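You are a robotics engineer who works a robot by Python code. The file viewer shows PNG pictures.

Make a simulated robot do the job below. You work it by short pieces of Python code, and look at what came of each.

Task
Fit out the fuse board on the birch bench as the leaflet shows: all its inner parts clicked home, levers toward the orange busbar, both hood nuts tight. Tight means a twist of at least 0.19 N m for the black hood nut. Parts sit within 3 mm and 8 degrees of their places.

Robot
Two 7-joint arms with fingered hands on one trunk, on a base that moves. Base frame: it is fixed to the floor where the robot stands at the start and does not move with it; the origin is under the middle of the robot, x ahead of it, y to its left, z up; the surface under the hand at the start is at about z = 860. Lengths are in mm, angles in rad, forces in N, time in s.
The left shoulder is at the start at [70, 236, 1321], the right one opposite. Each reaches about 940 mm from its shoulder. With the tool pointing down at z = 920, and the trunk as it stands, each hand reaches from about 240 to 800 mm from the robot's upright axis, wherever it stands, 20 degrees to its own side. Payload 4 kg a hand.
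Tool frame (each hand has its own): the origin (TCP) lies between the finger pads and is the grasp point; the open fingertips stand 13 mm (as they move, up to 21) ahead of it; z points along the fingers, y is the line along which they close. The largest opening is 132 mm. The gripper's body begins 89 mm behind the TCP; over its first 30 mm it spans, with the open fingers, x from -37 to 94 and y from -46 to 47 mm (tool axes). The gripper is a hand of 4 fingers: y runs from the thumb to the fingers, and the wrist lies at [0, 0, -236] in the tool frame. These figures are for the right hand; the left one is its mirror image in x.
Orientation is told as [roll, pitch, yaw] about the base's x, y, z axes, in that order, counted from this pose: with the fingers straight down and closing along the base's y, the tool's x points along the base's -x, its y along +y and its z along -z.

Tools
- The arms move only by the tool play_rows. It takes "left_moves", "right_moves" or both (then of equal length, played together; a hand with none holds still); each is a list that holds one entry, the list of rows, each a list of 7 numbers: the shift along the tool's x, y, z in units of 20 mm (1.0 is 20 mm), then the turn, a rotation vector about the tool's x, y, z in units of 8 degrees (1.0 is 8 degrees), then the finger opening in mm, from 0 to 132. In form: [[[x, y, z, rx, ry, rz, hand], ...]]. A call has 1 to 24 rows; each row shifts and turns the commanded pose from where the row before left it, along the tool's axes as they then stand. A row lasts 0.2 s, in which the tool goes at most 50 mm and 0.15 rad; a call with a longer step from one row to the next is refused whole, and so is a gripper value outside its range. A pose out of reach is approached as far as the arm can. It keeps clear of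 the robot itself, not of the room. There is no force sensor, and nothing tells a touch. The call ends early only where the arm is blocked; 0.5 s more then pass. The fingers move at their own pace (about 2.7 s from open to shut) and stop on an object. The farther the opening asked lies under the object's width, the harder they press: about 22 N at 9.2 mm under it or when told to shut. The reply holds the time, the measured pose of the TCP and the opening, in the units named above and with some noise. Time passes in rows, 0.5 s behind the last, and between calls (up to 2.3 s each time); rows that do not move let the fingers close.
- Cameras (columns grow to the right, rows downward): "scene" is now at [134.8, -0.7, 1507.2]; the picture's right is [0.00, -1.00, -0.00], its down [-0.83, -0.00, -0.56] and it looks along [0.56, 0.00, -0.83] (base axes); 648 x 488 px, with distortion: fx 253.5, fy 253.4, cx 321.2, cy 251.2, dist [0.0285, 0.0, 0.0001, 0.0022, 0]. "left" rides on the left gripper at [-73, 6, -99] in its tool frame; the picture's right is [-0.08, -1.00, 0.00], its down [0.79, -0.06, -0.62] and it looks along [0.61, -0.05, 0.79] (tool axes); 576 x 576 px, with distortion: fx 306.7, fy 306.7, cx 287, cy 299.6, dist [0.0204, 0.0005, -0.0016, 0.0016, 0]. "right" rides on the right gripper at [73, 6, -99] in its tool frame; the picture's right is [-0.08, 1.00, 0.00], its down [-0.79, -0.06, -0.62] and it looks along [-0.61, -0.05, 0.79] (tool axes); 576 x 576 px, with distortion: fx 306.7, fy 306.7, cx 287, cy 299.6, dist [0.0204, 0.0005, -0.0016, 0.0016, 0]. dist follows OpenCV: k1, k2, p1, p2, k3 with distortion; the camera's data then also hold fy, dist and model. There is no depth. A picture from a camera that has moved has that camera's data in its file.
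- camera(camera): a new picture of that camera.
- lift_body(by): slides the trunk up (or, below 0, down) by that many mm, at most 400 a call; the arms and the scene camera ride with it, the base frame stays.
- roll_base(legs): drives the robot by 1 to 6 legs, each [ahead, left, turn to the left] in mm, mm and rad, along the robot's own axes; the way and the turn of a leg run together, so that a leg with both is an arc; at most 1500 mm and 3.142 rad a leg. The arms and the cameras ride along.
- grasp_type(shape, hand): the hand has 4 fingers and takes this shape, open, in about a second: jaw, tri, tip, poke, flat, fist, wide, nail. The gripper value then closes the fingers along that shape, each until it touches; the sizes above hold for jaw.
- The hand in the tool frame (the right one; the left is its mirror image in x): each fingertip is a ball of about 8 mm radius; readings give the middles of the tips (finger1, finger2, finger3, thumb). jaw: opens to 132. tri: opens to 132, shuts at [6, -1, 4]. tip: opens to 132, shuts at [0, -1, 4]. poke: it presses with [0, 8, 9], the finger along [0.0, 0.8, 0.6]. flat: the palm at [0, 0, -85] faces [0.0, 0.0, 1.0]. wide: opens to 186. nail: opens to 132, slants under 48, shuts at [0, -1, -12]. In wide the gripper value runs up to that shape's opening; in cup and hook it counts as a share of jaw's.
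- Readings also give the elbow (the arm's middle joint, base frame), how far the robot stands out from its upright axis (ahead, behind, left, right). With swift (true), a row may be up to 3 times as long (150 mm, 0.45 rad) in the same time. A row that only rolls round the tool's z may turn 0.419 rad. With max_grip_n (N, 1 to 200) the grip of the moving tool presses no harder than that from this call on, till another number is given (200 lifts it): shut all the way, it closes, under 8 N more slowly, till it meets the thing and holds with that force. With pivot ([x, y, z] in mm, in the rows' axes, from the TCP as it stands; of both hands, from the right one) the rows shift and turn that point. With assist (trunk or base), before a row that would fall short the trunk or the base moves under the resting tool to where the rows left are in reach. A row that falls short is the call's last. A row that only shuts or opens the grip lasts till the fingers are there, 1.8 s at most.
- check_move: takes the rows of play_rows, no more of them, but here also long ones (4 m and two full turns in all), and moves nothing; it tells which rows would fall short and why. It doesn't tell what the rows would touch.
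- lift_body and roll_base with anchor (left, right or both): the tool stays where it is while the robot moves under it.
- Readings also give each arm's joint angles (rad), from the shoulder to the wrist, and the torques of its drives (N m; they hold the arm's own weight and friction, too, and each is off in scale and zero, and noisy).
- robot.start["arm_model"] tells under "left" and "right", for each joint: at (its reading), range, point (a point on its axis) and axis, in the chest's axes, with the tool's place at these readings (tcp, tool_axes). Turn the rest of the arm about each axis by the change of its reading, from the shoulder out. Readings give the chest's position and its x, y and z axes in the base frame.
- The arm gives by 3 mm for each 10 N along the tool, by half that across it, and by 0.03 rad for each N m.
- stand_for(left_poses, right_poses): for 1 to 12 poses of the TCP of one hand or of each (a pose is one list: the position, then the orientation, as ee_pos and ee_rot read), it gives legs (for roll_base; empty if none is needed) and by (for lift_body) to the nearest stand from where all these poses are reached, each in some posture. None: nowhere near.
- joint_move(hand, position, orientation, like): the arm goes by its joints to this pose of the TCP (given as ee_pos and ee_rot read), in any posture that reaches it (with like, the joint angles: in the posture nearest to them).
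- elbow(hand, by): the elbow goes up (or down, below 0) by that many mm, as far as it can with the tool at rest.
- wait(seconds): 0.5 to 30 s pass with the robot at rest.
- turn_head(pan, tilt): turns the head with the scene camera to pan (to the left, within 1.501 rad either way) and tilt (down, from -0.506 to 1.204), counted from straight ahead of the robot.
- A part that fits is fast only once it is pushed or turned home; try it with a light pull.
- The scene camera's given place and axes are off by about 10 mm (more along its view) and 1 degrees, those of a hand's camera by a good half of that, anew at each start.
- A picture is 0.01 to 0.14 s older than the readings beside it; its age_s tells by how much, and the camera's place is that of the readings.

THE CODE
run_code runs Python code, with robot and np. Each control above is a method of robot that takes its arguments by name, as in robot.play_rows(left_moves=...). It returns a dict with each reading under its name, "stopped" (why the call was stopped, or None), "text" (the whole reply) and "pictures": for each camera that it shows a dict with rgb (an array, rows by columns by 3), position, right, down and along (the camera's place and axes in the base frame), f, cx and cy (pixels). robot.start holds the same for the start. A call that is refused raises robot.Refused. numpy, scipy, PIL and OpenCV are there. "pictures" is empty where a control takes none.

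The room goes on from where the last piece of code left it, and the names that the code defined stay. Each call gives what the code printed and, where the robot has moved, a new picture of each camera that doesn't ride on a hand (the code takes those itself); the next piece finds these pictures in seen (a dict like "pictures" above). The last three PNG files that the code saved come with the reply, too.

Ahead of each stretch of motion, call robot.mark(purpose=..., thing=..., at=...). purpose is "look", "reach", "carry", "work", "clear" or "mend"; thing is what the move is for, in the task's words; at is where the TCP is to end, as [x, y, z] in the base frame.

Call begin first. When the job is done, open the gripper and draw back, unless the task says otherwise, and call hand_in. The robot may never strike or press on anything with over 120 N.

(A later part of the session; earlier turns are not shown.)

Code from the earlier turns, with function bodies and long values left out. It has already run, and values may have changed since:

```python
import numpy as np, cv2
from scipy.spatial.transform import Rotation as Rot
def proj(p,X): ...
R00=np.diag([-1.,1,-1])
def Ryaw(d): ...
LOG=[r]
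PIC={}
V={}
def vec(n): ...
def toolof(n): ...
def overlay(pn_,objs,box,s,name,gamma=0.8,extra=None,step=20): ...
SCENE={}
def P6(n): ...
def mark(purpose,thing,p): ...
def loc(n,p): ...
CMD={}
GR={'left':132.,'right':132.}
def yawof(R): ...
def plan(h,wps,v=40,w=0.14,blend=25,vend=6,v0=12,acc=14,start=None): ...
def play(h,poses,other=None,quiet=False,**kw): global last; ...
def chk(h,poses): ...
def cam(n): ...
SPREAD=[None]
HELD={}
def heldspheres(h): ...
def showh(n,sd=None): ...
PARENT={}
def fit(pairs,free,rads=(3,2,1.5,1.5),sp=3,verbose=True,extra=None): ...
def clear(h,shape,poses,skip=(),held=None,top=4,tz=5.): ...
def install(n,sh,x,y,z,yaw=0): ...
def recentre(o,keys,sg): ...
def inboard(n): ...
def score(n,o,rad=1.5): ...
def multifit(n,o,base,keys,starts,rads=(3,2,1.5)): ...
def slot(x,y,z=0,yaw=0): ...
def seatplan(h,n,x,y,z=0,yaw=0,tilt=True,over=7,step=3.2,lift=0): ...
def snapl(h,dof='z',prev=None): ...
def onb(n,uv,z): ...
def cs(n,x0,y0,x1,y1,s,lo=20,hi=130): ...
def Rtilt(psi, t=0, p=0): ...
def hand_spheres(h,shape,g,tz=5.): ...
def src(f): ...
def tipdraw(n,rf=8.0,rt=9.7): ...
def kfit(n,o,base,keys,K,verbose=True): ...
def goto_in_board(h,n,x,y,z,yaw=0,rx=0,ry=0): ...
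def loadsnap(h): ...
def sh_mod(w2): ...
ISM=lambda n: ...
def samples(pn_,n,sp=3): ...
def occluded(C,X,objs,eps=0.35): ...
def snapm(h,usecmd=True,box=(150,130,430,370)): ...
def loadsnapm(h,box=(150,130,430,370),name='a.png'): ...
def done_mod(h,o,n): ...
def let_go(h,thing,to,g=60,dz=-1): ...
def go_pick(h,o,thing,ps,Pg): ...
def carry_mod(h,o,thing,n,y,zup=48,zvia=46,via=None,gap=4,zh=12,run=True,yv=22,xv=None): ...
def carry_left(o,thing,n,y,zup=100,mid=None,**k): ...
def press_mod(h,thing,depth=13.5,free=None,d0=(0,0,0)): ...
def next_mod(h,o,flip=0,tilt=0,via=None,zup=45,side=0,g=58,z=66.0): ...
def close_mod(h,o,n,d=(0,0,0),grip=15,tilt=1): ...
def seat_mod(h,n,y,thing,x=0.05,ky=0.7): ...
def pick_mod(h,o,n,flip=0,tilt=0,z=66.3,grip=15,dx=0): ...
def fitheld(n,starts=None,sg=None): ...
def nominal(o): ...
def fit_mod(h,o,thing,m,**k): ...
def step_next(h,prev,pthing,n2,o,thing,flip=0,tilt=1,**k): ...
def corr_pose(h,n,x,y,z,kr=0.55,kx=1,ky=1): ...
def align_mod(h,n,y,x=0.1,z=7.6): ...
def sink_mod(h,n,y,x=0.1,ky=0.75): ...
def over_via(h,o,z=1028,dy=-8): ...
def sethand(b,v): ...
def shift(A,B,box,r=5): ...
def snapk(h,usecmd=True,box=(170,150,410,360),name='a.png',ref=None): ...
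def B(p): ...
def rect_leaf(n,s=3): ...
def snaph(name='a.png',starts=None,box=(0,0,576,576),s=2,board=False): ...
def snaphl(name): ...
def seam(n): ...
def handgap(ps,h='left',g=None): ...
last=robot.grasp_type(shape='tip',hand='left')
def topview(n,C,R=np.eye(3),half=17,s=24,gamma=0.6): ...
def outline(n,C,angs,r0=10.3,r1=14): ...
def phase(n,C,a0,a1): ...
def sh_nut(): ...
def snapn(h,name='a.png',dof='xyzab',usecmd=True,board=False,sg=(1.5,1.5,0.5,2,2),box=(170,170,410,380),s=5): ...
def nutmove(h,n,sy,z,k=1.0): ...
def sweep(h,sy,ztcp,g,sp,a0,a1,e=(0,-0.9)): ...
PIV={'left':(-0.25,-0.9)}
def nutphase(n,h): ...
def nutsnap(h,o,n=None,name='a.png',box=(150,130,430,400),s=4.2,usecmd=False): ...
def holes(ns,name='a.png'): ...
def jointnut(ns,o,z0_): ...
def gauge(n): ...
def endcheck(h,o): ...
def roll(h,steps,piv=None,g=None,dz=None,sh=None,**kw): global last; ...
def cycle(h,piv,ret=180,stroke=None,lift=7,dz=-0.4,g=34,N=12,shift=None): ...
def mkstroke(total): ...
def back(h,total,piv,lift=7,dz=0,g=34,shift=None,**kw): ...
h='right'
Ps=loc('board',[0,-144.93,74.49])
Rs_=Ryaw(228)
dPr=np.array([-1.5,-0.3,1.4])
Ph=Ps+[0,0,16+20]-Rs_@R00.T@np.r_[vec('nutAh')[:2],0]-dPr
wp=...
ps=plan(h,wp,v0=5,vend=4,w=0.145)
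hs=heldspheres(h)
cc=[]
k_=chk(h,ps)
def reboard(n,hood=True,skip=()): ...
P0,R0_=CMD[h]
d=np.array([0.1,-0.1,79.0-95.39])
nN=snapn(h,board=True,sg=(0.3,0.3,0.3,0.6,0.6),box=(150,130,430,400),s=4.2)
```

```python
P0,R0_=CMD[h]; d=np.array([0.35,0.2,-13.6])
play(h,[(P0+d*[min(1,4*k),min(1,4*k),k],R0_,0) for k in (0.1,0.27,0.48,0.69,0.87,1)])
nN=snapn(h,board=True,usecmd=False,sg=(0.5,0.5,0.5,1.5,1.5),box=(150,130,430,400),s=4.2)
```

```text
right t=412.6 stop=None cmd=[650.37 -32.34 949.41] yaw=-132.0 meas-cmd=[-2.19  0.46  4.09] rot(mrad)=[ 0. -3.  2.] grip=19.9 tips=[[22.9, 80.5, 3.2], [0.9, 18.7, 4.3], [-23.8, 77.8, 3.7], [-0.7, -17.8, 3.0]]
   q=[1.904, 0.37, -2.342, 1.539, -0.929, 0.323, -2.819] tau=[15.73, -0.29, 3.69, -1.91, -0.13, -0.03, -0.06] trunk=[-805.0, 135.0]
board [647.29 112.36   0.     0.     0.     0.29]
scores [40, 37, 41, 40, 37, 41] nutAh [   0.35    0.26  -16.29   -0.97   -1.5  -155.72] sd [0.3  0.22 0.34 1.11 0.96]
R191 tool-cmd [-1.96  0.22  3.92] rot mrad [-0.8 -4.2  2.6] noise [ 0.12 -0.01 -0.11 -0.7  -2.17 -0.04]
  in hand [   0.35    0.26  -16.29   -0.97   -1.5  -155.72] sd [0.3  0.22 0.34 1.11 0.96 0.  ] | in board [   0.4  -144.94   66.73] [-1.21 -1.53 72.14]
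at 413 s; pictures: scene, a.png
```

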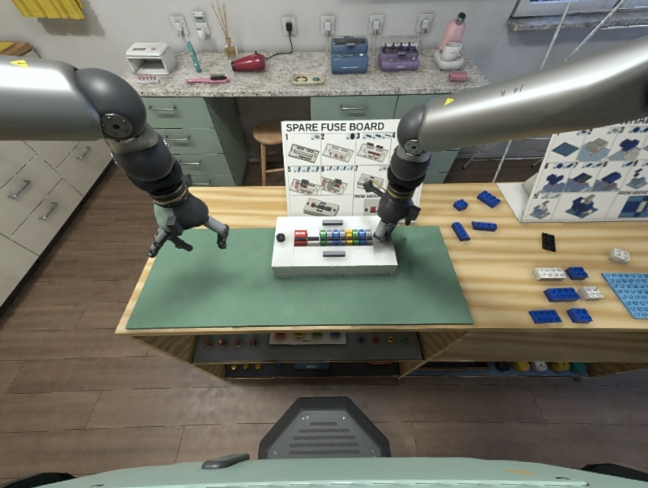

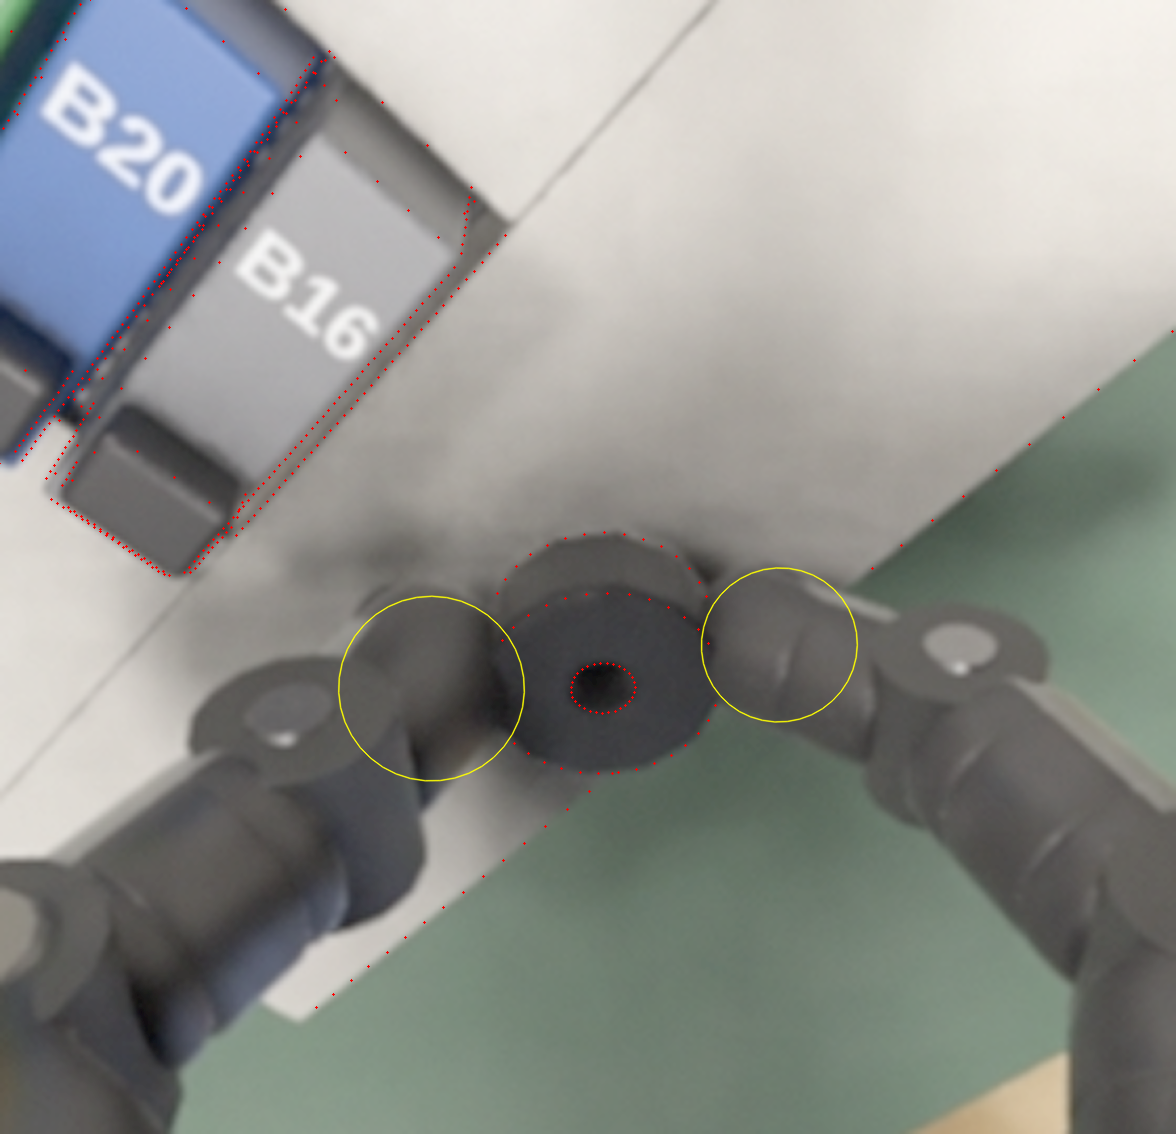

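```python
PIV['right']=(0.0,0.45); mark('work','second black hood nut',CMD[h][0]+[-1.5,0,0])
roll(h,[-6,-15,-22,-23,-23,-23,-23,-22,-15,-8],piv=PIV[h])
HELD.pop('right',None); install('nutRI','nut',0,-144.93,66.2,0)
nN=nutsnap(h,'nutRI',name='b.png',box=(150,150,430,400),s=4); NS=[nN]; holes(['R191',nN],'c.png')
```

```text
right t=415.9 stop=None cmd=[651.04 -32.94 949.41] yaw=48.0 meas-cmd=[-2.97 -0.23  2.49] rot(mrad)=[ 5. -3. -0.] grip=20.0 tips=[[22.9, 80.5, 3.2], [0.9, 18.7, 4.3], [-23.8, 77.8, 3.7], [-0.7, -17.8, 3.0]]
   q=[1.696, 0.485, -1.967, 1.47, -1.239, 0.143, 0.159] tau=[15.96, -0.83, 5.27, -1.5, 0.45, -0.15, -0.06] trunk=[-805.0, 135.0]
scores [53, 53, 53, 53] nutRI [   0.39 -145.13   65.51    0.      0.      0.  ] sd [0.18 0.19 0.34]
R192 board [647.95 112.66   0.4 ] nut bottom in tool [-1.24  0.21 17.09] tool-cmd [-2.37 -0.66  3.5 ] vertex 7.0 amp 0.156 flat-vs-pinch 4.0
at 416 s; pictures: scene, b.png, c.png
```

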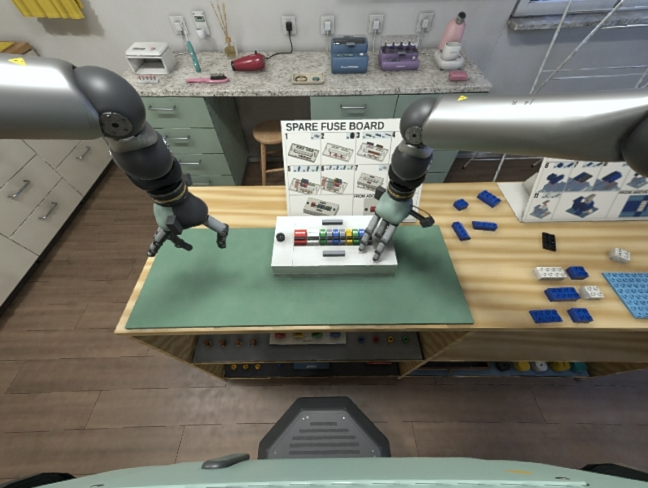

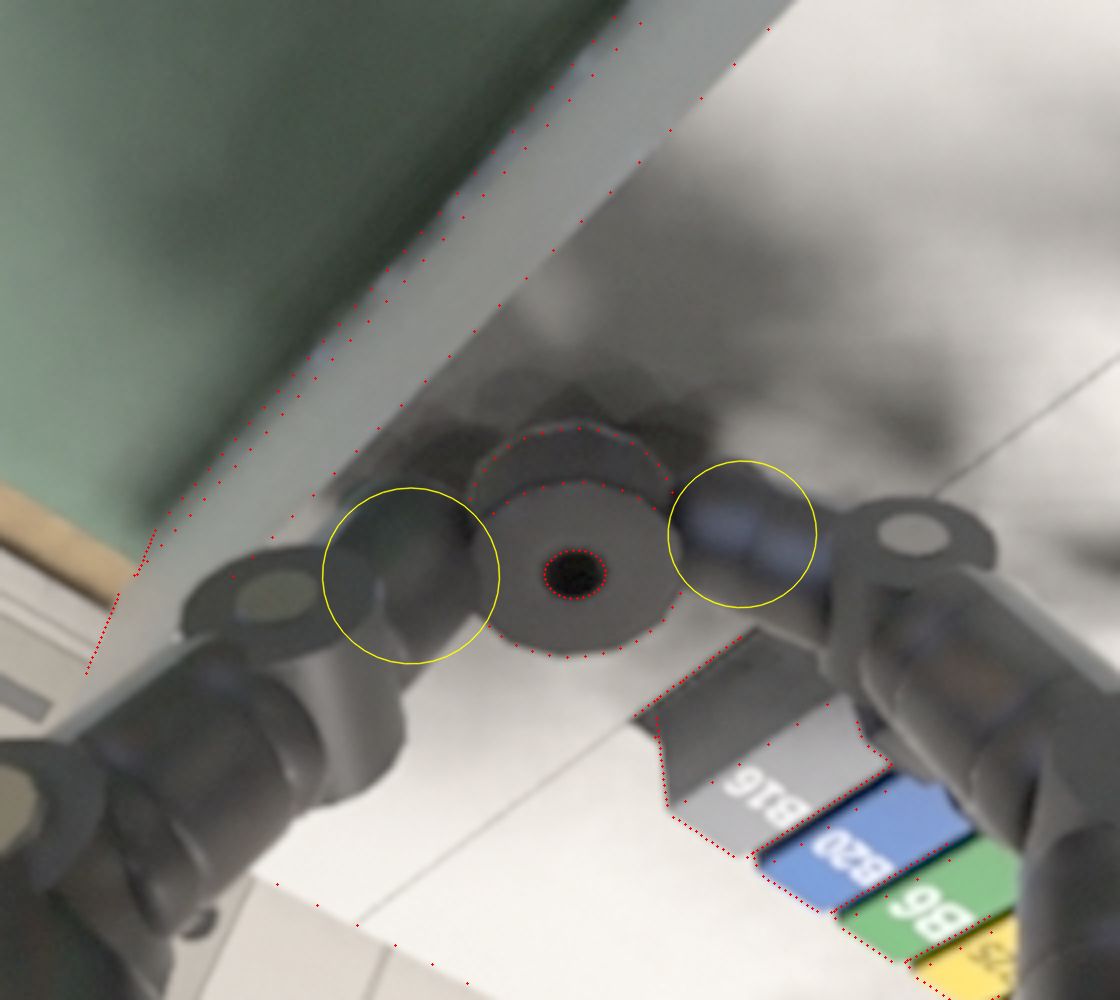

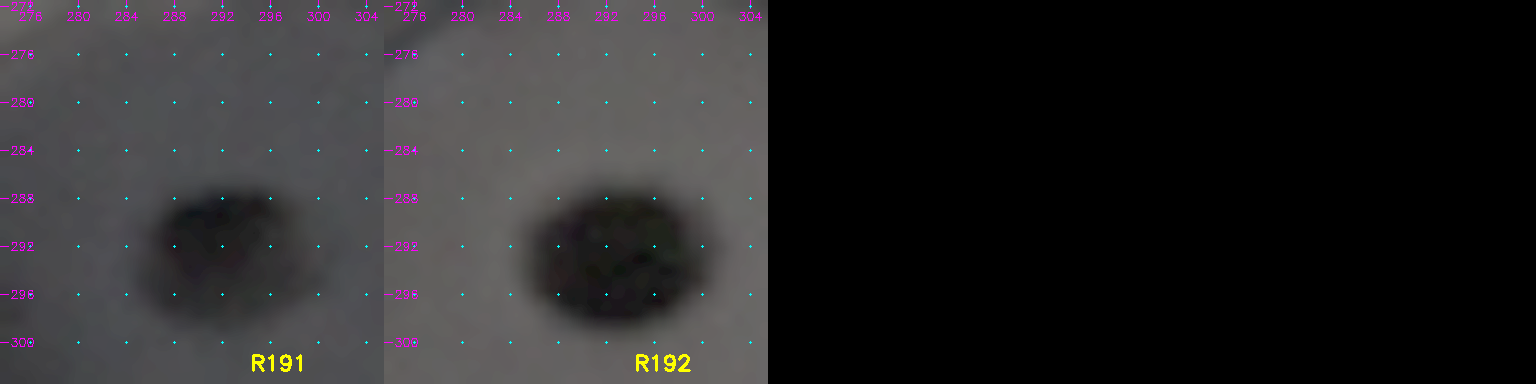

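```python
back(h,180,PIV[h],lift=8,dz=0); nO=nutsnap(h,'nutRI'); jointnut([nN,nO],'nutRI',66.2)
```

```text
right t=422.9 stop=None cmd=[650.37 -32.34 949.41] yaw=-132.0 meas-cmd=[-1.7  -0.43  1.59] rot(mrad)=[-2.  3.  8.] grip=33.6 tips=[[22.9, 103.4, -12.9], [-0.6, 25.0, 5.2], [-22.9, 100.6, -11.8], [-0.6, -27.1, 4.8]]
   q=[1.88, 0.384, -2.307, 1.527, -0.962, 0.309, -2.843] tau=[18.12, -0.33, 4.3, -2.89, -0.04, -0.23, -0.06] trunk=[-805.0, 135.0]
scores [50, 50, 50, 50] nutRI [   0.21 -145.19   65.98    0.      0.      0.  ] sd [0.17 0.19 0.34]
R193 board [647.8  112.83   0.34] nut bottom in tool [-0.09  0.02 14.59] tool-cmd [-1.44  0.08  1.47] vertex 7.4 amp 0.158 flat-vs-pinch 4.0
['R192', 'R193'] nut [   0.25 -145.63   66.04] hood [ 0.08 -2.18 21.41 -0.04] gap 3.58 sd 0.12 0.11 [array([-0.38, -0.18,  0.79,  1.18,  0.96, -0.35]), array([ 0.38,  0.15,  0.51, -1.37, -1.86,  0.39])]
at 423 s; pictures: scene, a.png
```

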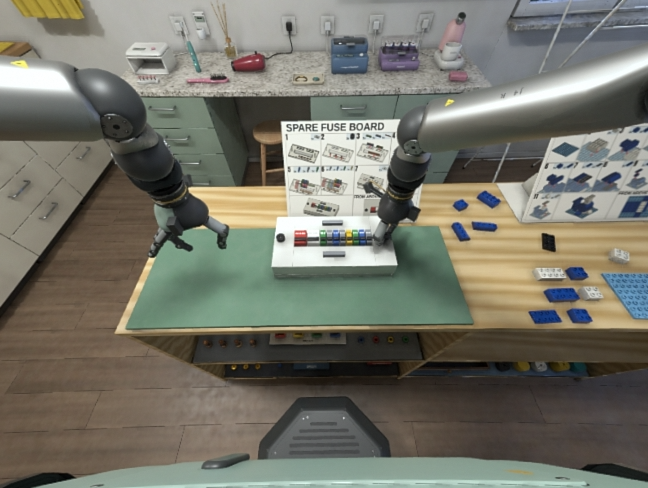

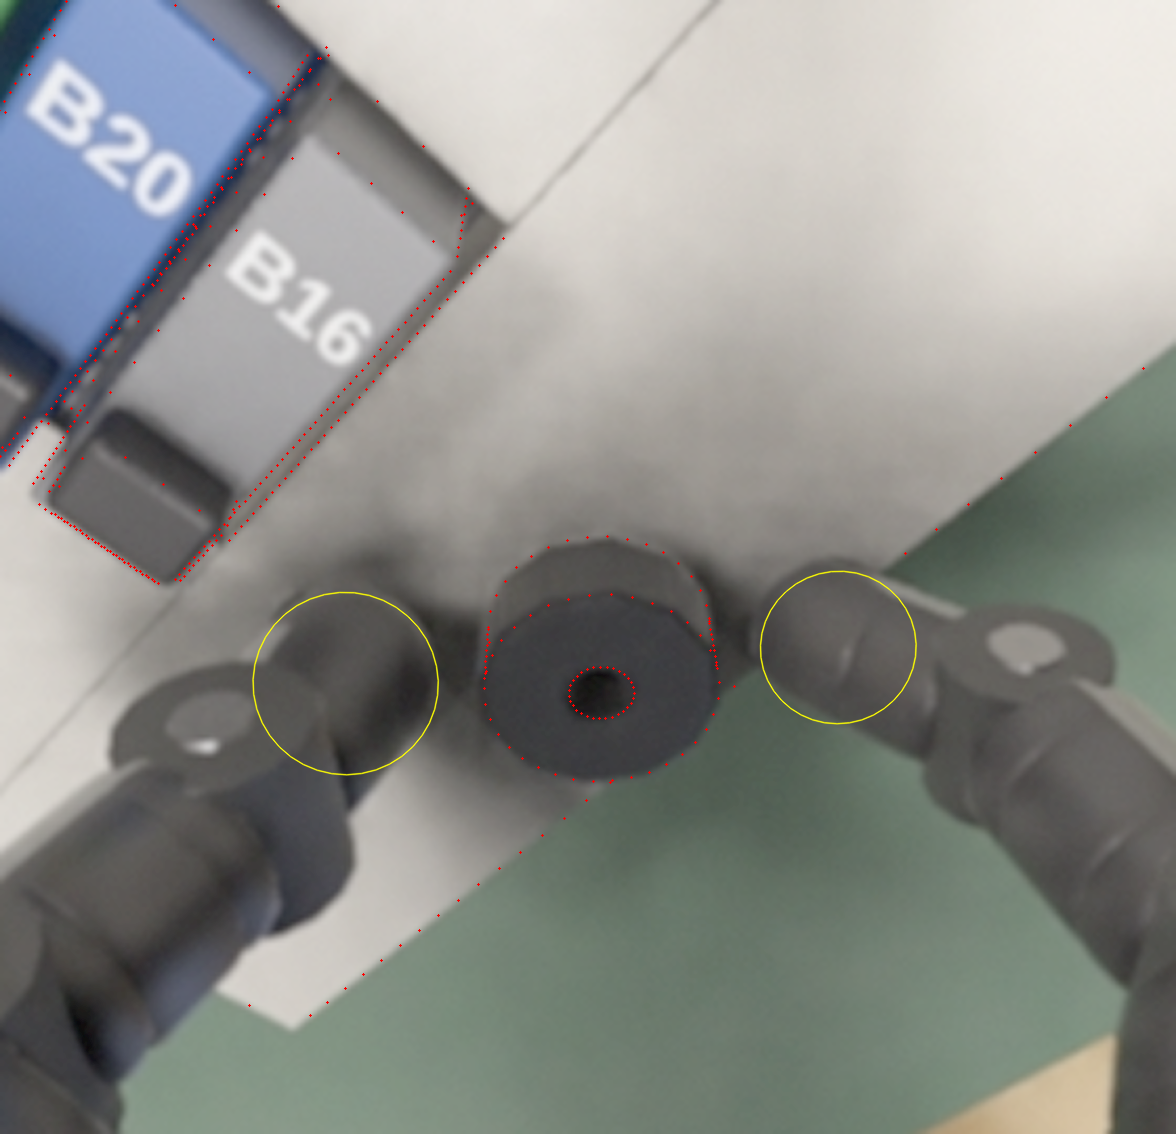

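```python
print(last['time'],h,CMD['right'][0],yawof(CMD['right'][1]),GR,len(LOG),LOG[-1]['time'],list(PIC)[-3:])
nQ=nutsnap('right','nutRI')
```

```text
422.9 right [650.37 -32.34 949.41] -131.99999999999997 {'left': 58, 'right': 34} 206 422.9 ['R191', 'R192', 'R193']
scores [50, 50, 50, 50] nutRI [   0.23 -145.17   66.04    0.      0.      0.  ] sd [0.17 0.19 0.34]
R194 board [647.78 112.85   0.34] nut bottom in tool [-0.06  0.02 14.52] tool-cmd [-1.46  0.1   1.46] vertex 8.2 amp 0.172 flat-vs-pinch 4.8
at 423 s; pictures: a.png
```

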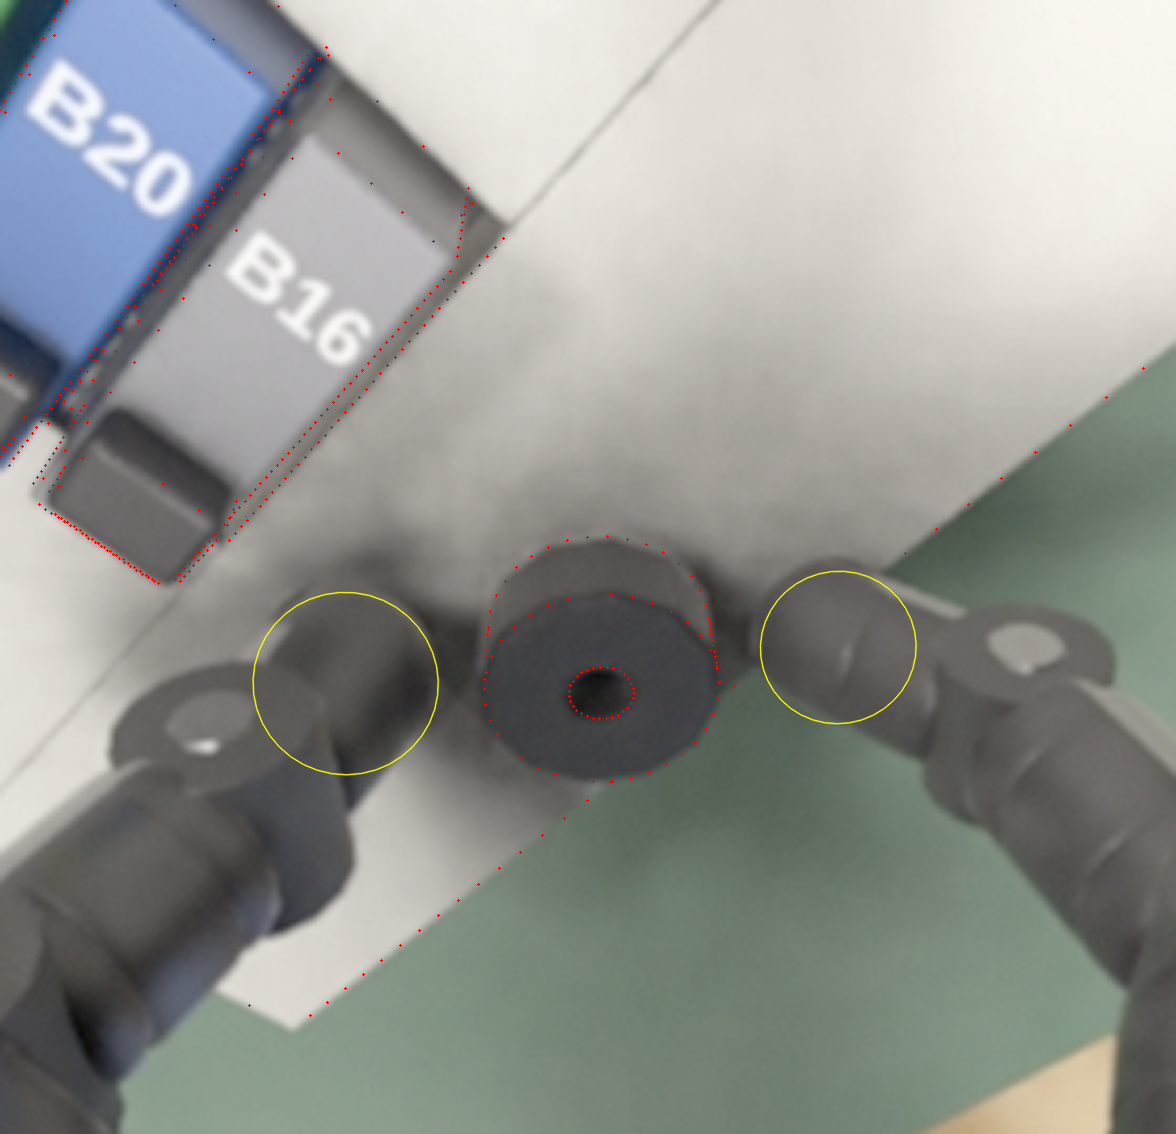

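```python
h='right'; mark('work','second black hood nut',CMD[h][0]+[-1.5,0,0])
def rcheck(name='b.png'):
    n=nutsnap(h,'nutRI',name=name,box=(170,170,410,380),s=4); NS.append(n); return n
roll(h,[0]+mkstroke(180),piv=PIV[h],g=0,max_grip_n=12); nN=rcheck('a.png')
if last['stopped'] is None and last['right_joint torques'][6]>-0.2 and last['right_joint torques'][6]<0.12:
    cycle(h,PIV[h],ret=180,stroke=mkstroke(180),lift=8,dz=-0.4); nN=rcheck()
holes(NS[-4:],'c.png')
```

```text
right t=426.6 stop=None cmd=[651.04 -32.94 949.41] yaw=48.0 meas-cmd=[-1.71 -0.25  0.59] rot(mrad)=[1. 2. 3.] grip=19.2 tips=[[22.9, 87.1, -0.3], [0.3, 17.3, 4.6], [-23.5, 83.2, 2.2], [0.5, -17.7, 2.7]]
   q=[1.698, 0.478, -1.983, 1.466, -1.229, 0.148, 0.159] tau=[19.98, -0.03, 5.77, -2.51, -0.22, -0.59, -0.13] trunk=[-805.0, 135.0]
scores [44, 44, 44, 44] nutRI [   0.38 -145.18   64.99    0.      0.      0.  ] sd [0.19 0.21 0.34]
R195 board [648.99 113.18   0.31] nut bottom in tool [-1.46  0.16 15.9 ] tool-cmd [-1.68 -0.28  1.79] vertex 9.9 amp 0.18 flat-vs-pinch 6.7
right t=434.0 stop=None cmd=[651.04 -32.94 949.01] yaw=48.0 meas-cmd=[-0.89 -0.19  0.09] rot(mrad)=[4. 3. 2.] grip=20.2 tips=[[22.8, 80.0, 2.7], [0.3, 17.3, 4.6], [-23.6, 77.9, 4.5], [0.5, -17.7, 2.7]]
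   q=[1.672, 0.48, -1.962, 1.45, -1.234, 0.133, 0.145] tau=[19.06, 0.85, 5.67, -1.71, -0.17, -0.42, -0.12] trunk=[-805.0, 135.0]
scores [43, 43, 43, 43] nutRI [   0.35 -145.15   64.51    0.      0.      0.  ] sd [0.19 0.2  0.34]
R196 board [648.98 112.85   0.34] nut bottom in tool [-0.74  0.3  15.11] tool-cmd [-1.06 -0.17  0.92] vertex 10.8 amp 0.185 flat-vs-pinch 7.6
at 435 s; pictures: scene, a.png, b.png, c.png
```

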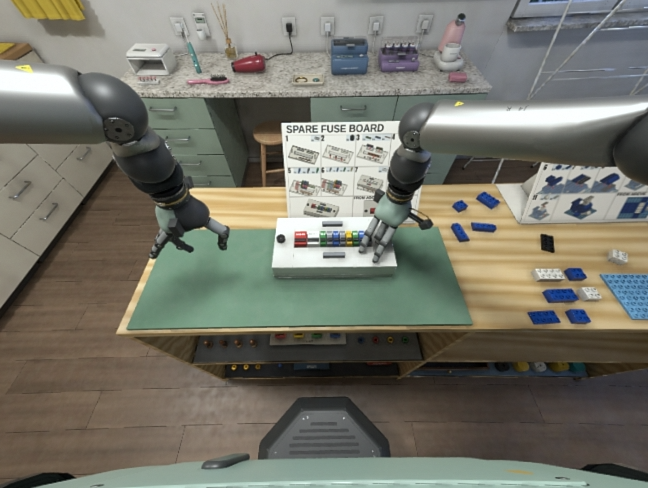

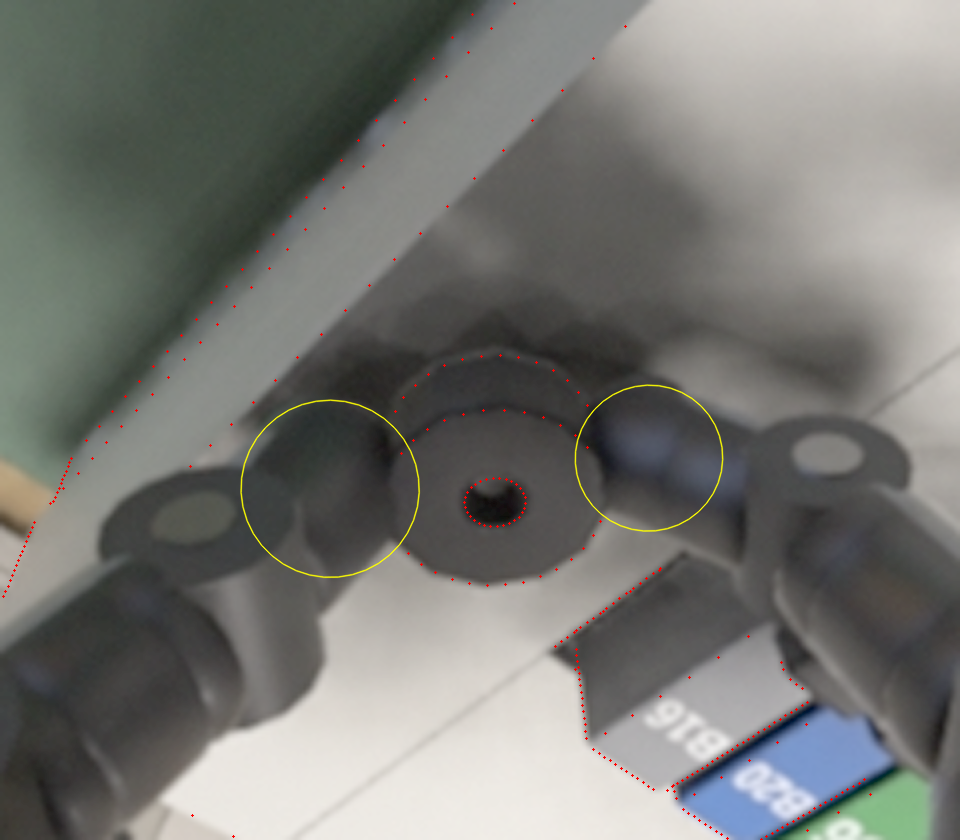

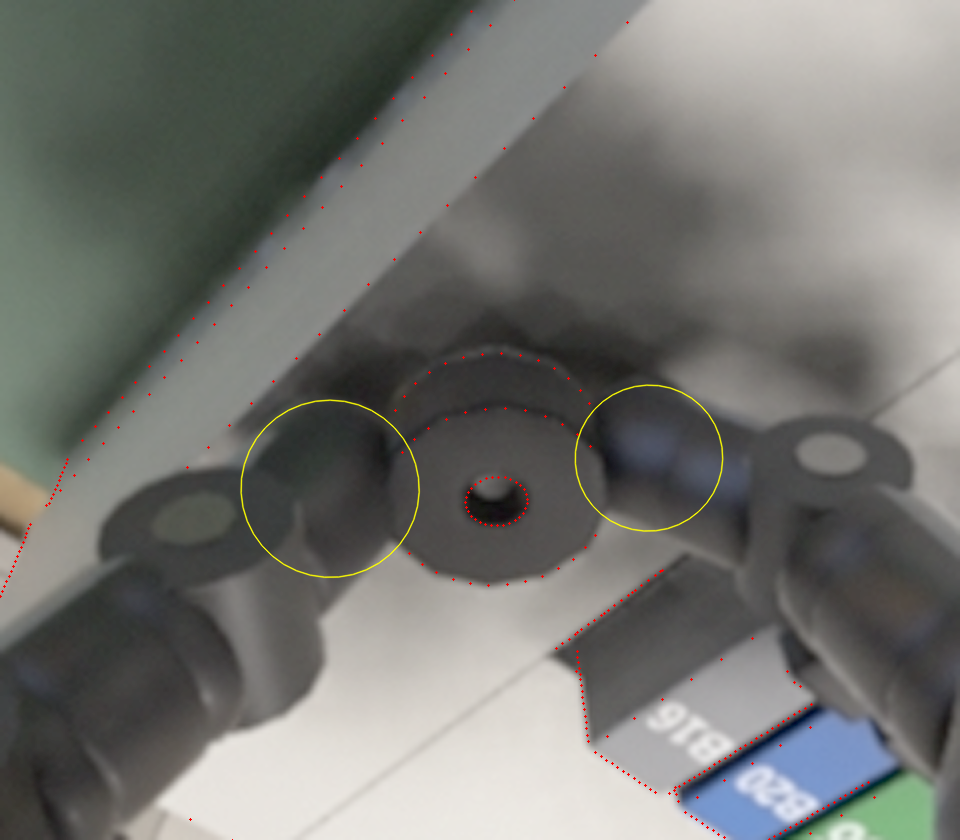

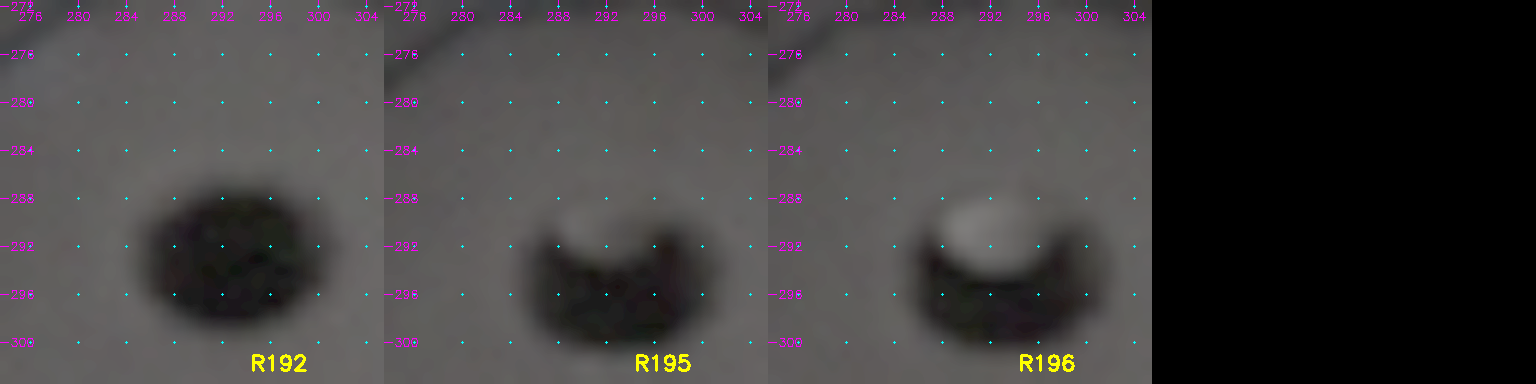

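```python
for k,dz_ in enumerate((-0.4,-0.3,-0.2,0)):
    zb=V['nutRI.z']
    cycle(h,PIV[h],ret=180,stroke=mkstroke(180),lift=8,dz=dz_); V['nutRI.z']=zb-0.5; nN=rcheck()
    R_,t_=toolof(nN); e_=R_.T@(loc('nutRI',[0,0,0])-t_)
    if last['stopped'] or last['right_joint torques'][6]<-0.24 or zb-V['nutRI.z']<0.15 or abs(e_[0]+0.8)>1.6 or abs(e_[1])>1.8 or not 17<last['right_grip_width']<24: print('pause after',k); break
holes(NS[-4:],'c.png')
```

```text
right t=444.9 stop=None cmd=[651.04 -32.94 948.61] yaw=48.0 meas-cmd=[-1.23 -0.1   0.89] rot(mrad)=[4. 0. 3.] grip=17.8 tips=[[23.2, 76.8, 3.9], [0.3, 17.3, 4.6], [-22.9, 79.8, 3.0], [0.5, -17.7, 2.7]]
   q=[1.691, 0.478, -1.984, 1.464, -1.22, 0.143, 0.157] tau=[18.77, 0.59, 5.54, -2.27, -0.18, -0.47, -0.06] trunk=[-810.0, 130.0]
scores [45, 45, 45, 45] nutRI [   0.39 -145.13   64.      0.      0.      0.  ] sd [0.19 0.2  0.34]
R197 board [648.89 112.19   0.28] nut bottom in tool [-0.92  0.   16.01] tool-cmd [-1.61 -0.75  1.71] vertex 12.1 amp 0.175 flat-vs-pinch 8.9
right t=452.3 stop=None cmd=[651.04 -32.94 948.31] yaw=48.0 meas-cmd=[-1.33 -0.44  0.79] rot(mrad)=[3. 2. 1.] grip=18.5 tips=[[23.2, 78.3, 3.7], [0.3, 17.3, 4.6], [-23.5, 78.0, 4.7], [0.5, -17.7, 2.7]]
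   q=[1.662, 0.487, -1.936, 1.454, -1.257, 0.117, 0.141] tau=[17.98, 0.25, 5.34, -1.73, -0.39, -0.04, -0.07] trunk=[-810.0, 130.0]
scores [46, 46, 46, 46] nutRI [   0.39 -145.16   63.45    0.      0.      0.  ] sd [0.19 0.2  0.34]
R198 board [648.99 112.29   0.23] nut bottom in tool [-1.3   0.07 16.18] tool-cmd [-1.82 -0.98  1.64] vertex 12.9 amp 0.178 flat-vs-pinch 9.9
right t=459.9 stop=None cmd=[651.04 -32.94 948.11] yaw=48.0 meas-cmd=[-1.36 -0.03  1.09] rot(mrad)=[-1. -1. -1.] grip=19.3 tips=[[23.4, 83.7, 2.2], [0.3, 17.3, 4.6], [-23.0, 88.3, -0.4], [0.5, -17.7, 2.7]]
   q=[1.667, 0.48, -1.953, 1.456, -1.241, 0.12, 0.15] tau=[18.67, 0.91, 5.48, -2.11, -0.15, -0.75, -0.03] trunk=[-810.0, 130.0]
scores [46, 46, 46, 46] nutRI [   0.35 -145.12   62.99    0.      0.      0.  ] sd [0.19 0.2  0.34]
R199 board [648.51 112.52   0.35] nut bottom in tool [-0.98 -0.18 16.68] tool-cmd [-2.06 -0.25  1.87] vertex 13.2 amp 0.149 flat-vs-pinch 10.2
right t=470.3 stop=None cmd=[651.04 -32.94 948.11] yaw=48.0 meas-cmd=[-1.2  -0.19  0.89] rot(mrad)=[ 1.  4. -1.] grip=19.8 tips=[[23.1, 77.2, 3.6], [0.3, 17.3, 4.6], [-23.1, 77.7, 4.0], [0.5, -17.7, 2.7]]
   q=[1.686, 0.475, -1.977, 1.457, -1.229, 0.141, 0.157] tau=[18.05, -0.73, 5.63, -1.98, 0.28, -0.47, -0.08] trunk=[-810.0, 130.0]
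scores [47, 47, 47, 47] nutRI [   0.41 -145.17   62.47    0.      0.      0.  ] sd [0.19 0.2  0.34]
R200 board [648.63 112.14   0.38] nut bottom in tool [-1.06 -0.11 16.99] tool-cmd [-1.72 -0.8   1.66] vertex 13.6 amp 0.146 flat-vs-pinch 10.6
at 470 s; pictures: scene, b.png, c.png
```

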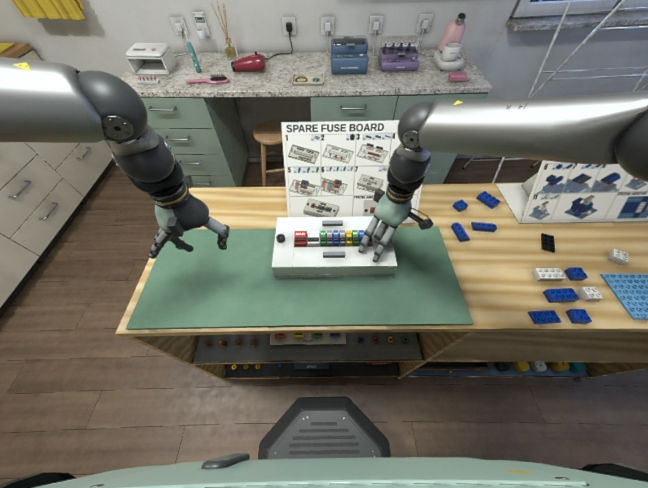

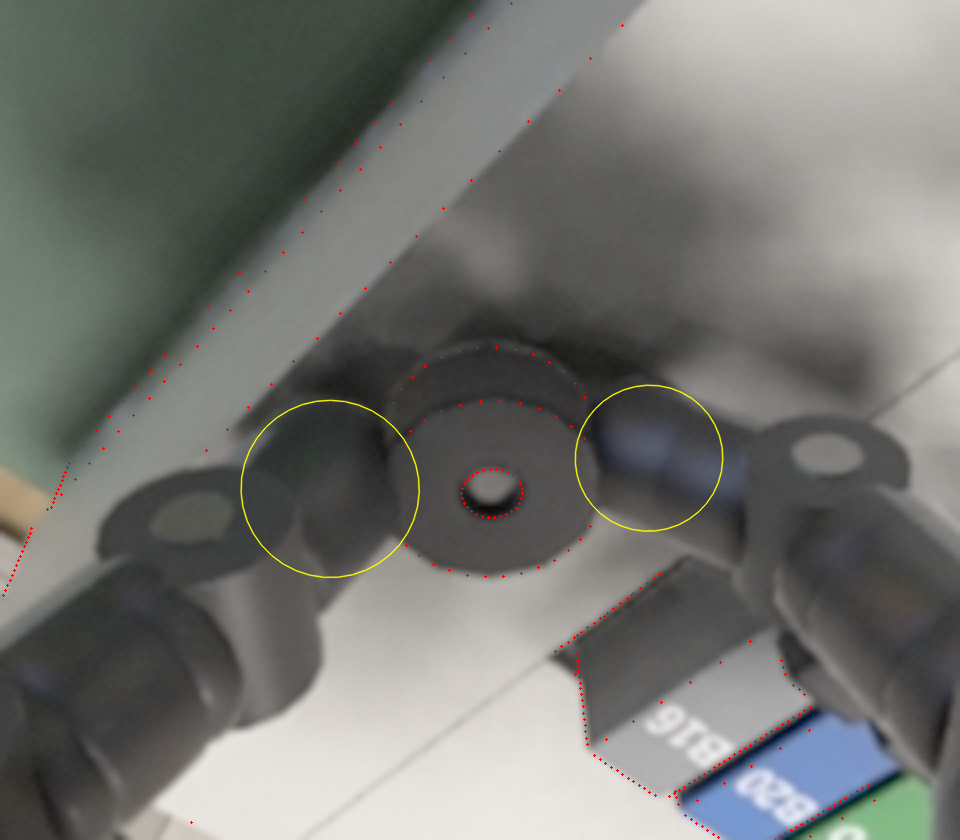

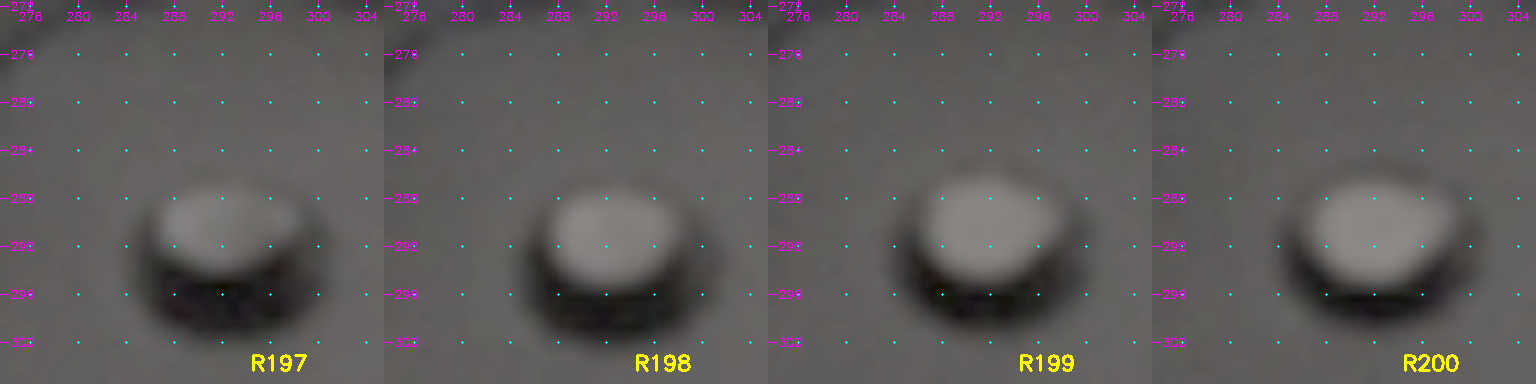

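```python
zb=V['nutRI.z']; cycle(h,PIV[h],ret=180,stroke=mkstroke(180),lift=8,dz=-0.35); V['nutRI.z']=zb-0.5; nN=rcheck(); holes(NS[-4:],'c.png')
```

```text
right t=477.6 stop=None cmd=[651.04 -32.94 947.76] yaw=48.0 meas-cmd=[-1.96  0.2   0.94] rot(mrad)=[2. 2. 1.] grip=20.4 tips=[[22.7, 81.9, 2.8], [0.3, 17.3, 4.6], [-23.1, 79.2, 4.2], [0.5, -17.7, 2.7]]
   q=[1.674, 0.48, -1.965, 1.456, -1.232, 0.129, 0.15] tau=[19.84, -0.1, 5.61, -2.22, 0.05, -0.5, -0.09] trunk=[-810.0, 130.0]
scores [46, 46, 46, 46] nutRI [   0.42 -145.11   62.02    0.      0.      0.  ] sd [0.18 0.2  0.34]
R201 board [648.57 112.57   0.26] nut bottom in tool [-1.07  0.04 16.83] tool-cmd [-2.   -0.45  1.41] vertex 13.4 amp 0.136 flat-vs-pinch 10.4
at 478 s; pictures: scene, b.png, c.png
```

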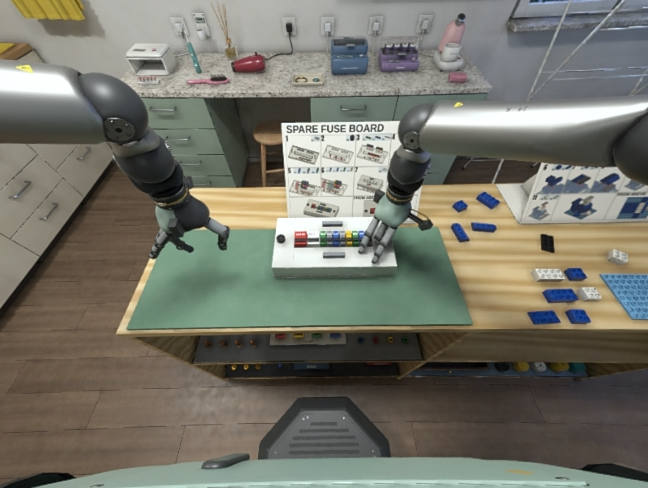

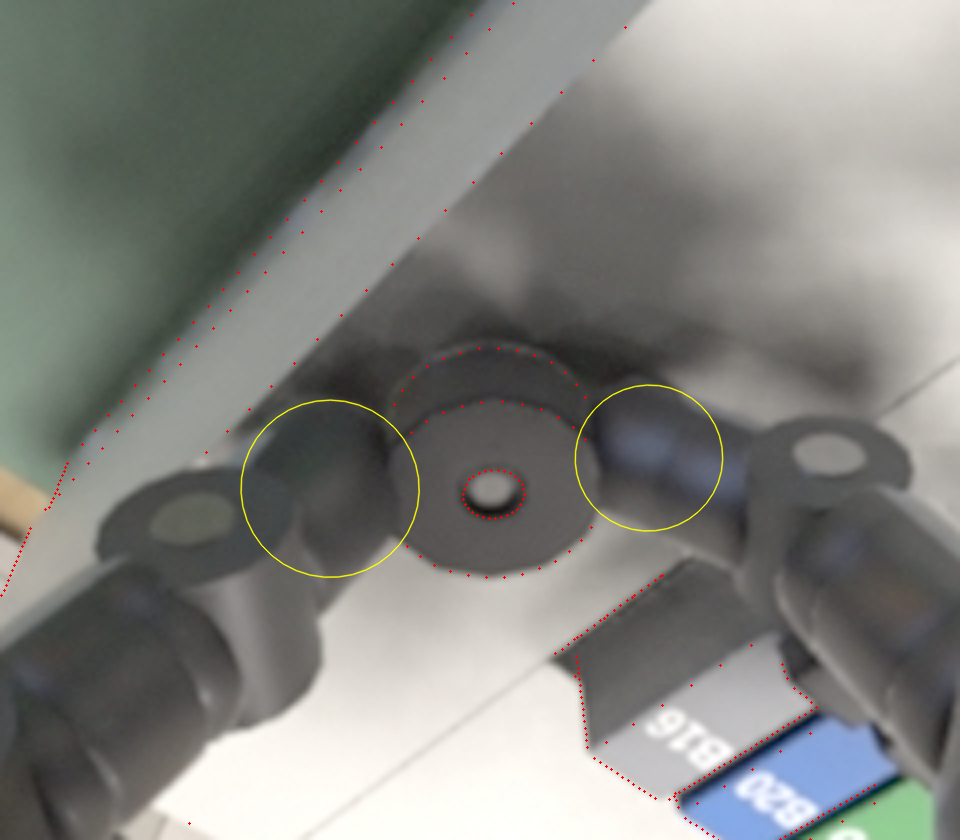

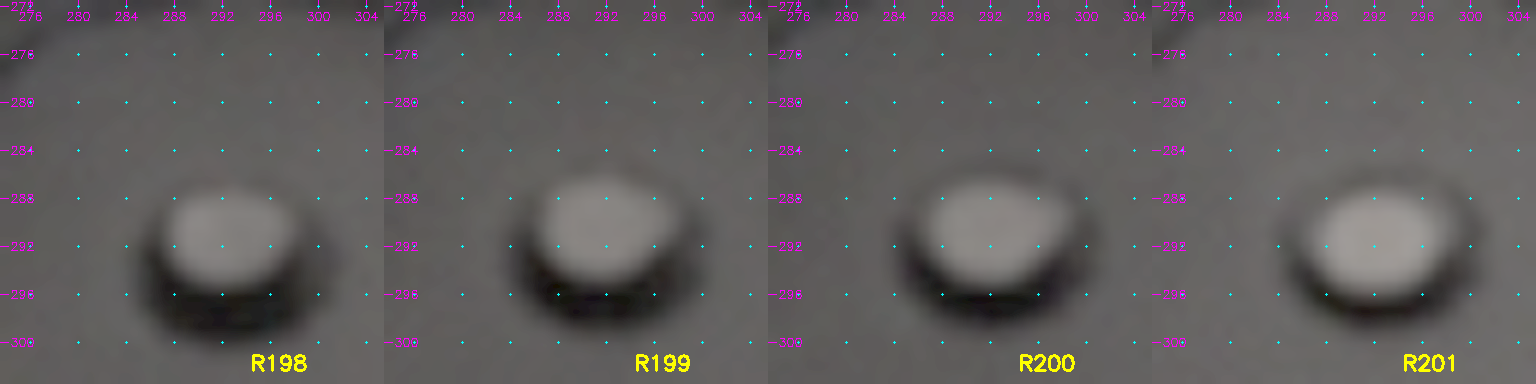

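```python
cycle(h,PIV[h],ret=180,stroke=[0,0,-7,-17,-23,-22,-14,-7],lift=8,dz=-0.3,N=200); nN=rcheck()
```

```text
right t=484.4 stop=None cmd=[651.01 -32.31 947.46] yaw=138.0 meas-cmd=[-1.93 -1.07  1.34] rot(mrad)=[-2.  4.  2.] grip=19.4 tips=[[22.6, 79.8, 3.2], [0.3, 17.3, 4.6], [-22.9, 77.3, 3.8], [0.5, -17.7, 2.7]]
   q=[1.7, 0.464, -2.014, 1.459, -1.201, 0.157, -1.405] tau=[18.19, -0.93, 5.62, -2.44, 0.02, -0.26, 0.2] trunk=[-810.0, 130.0]
scores [39, 39, 39, 39] nutRI [  -0.29 -145.17   61.78    0.      0.      0.  ] sd [0.22 0.19 0.35]
R202 board [648.26 112.99   0.21] nut bottom in tool [-0.82 -0.5  17.15] tool-cmd [-2.13 -0.78  1.78] vertex 21.2 amp 0.152 flat-vs-pinch -12.0
at 484 s; pictures: scene, b.png
```

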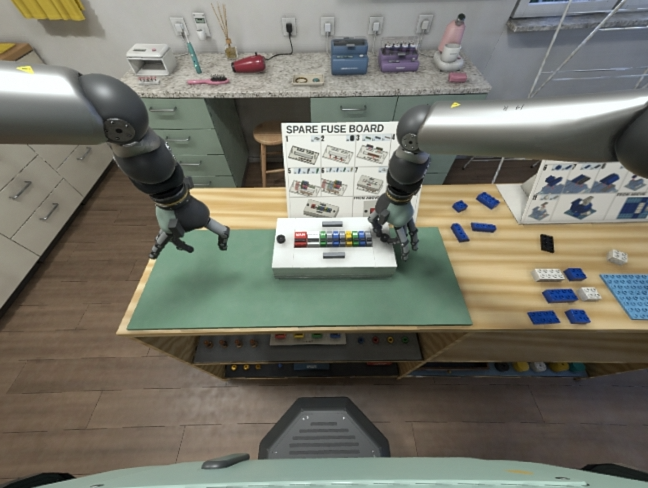

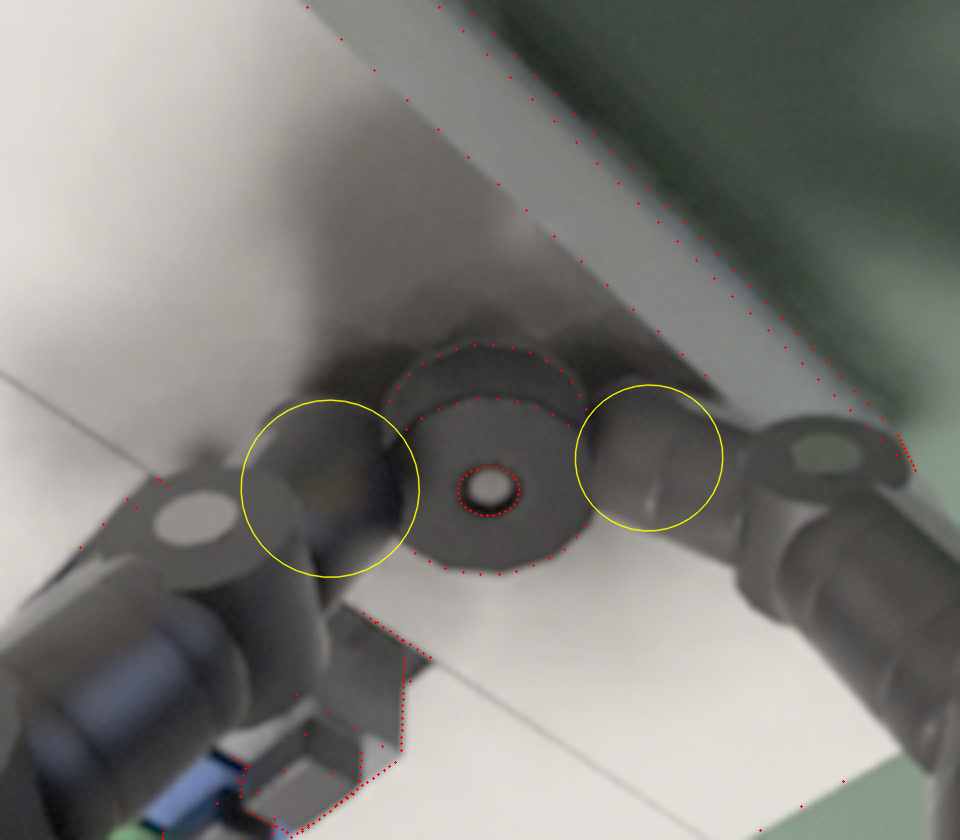

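```python
roll(h,[-4,-6,-4],piv=PIV[h]); nN=rcheck()
print('j7 torque',[r['right_joint torques'][6] for r in LOG[-12:]])
print('give mrad',[round(float(Rot.from_matrix(toolof(n_)[0]@PIC[n_]['cmd'][1].T).as_rotvec()[2]*1000),1) for n_ in NS])
```

```text
right t=485.3 stop=None cmd=[651.08 -32.39 947.46] yaw=124.0 meas-cmd=[-1.78 -1.02  1.34] rot(mrad)=[-0.  4.  9.] grip=19.6 tips=[[22.6, 79.8, 3.2], [0.3, 17.3, 4.6], [-22.9, 77.3, 3.8], [0.5, -17.7, 2.7]]
   q=[1.688, 0.468, -1.995, 1.456, -1.215, 0.143, -1.175] tau=[17.89, -0.42, 5.43, -2.12, 0.02, -0.15, 0.31] trunk=[-810.0, 130.0]
scores [48, 48, 48, 48] nutRI [  -0.2  -145.1    61.74    0.      0.      0.  ] sd [0.17 0.21 0.34]
R203 board [649.14 112.62   0.29] nut bottom in tool [-1.11 -0.45 17.19] tool-cmd [-1.08 -1.2   1.79] vertex 10.8 amp 0.154 flat-vs-pinch -8.8
j7 torque [-0.06, -0.06, -0.06, -0.13, -0.12, -0.06, -0.07, -0.03, -0.08, -0.09, 0.2, 0.31]
give mrad [-0.3, 3.3, 3.9, 3.4, 0.1, 0.8, -0.2, 0.8, 4.1, 11.2]
at 485 s; pictures: scene, b.png
```

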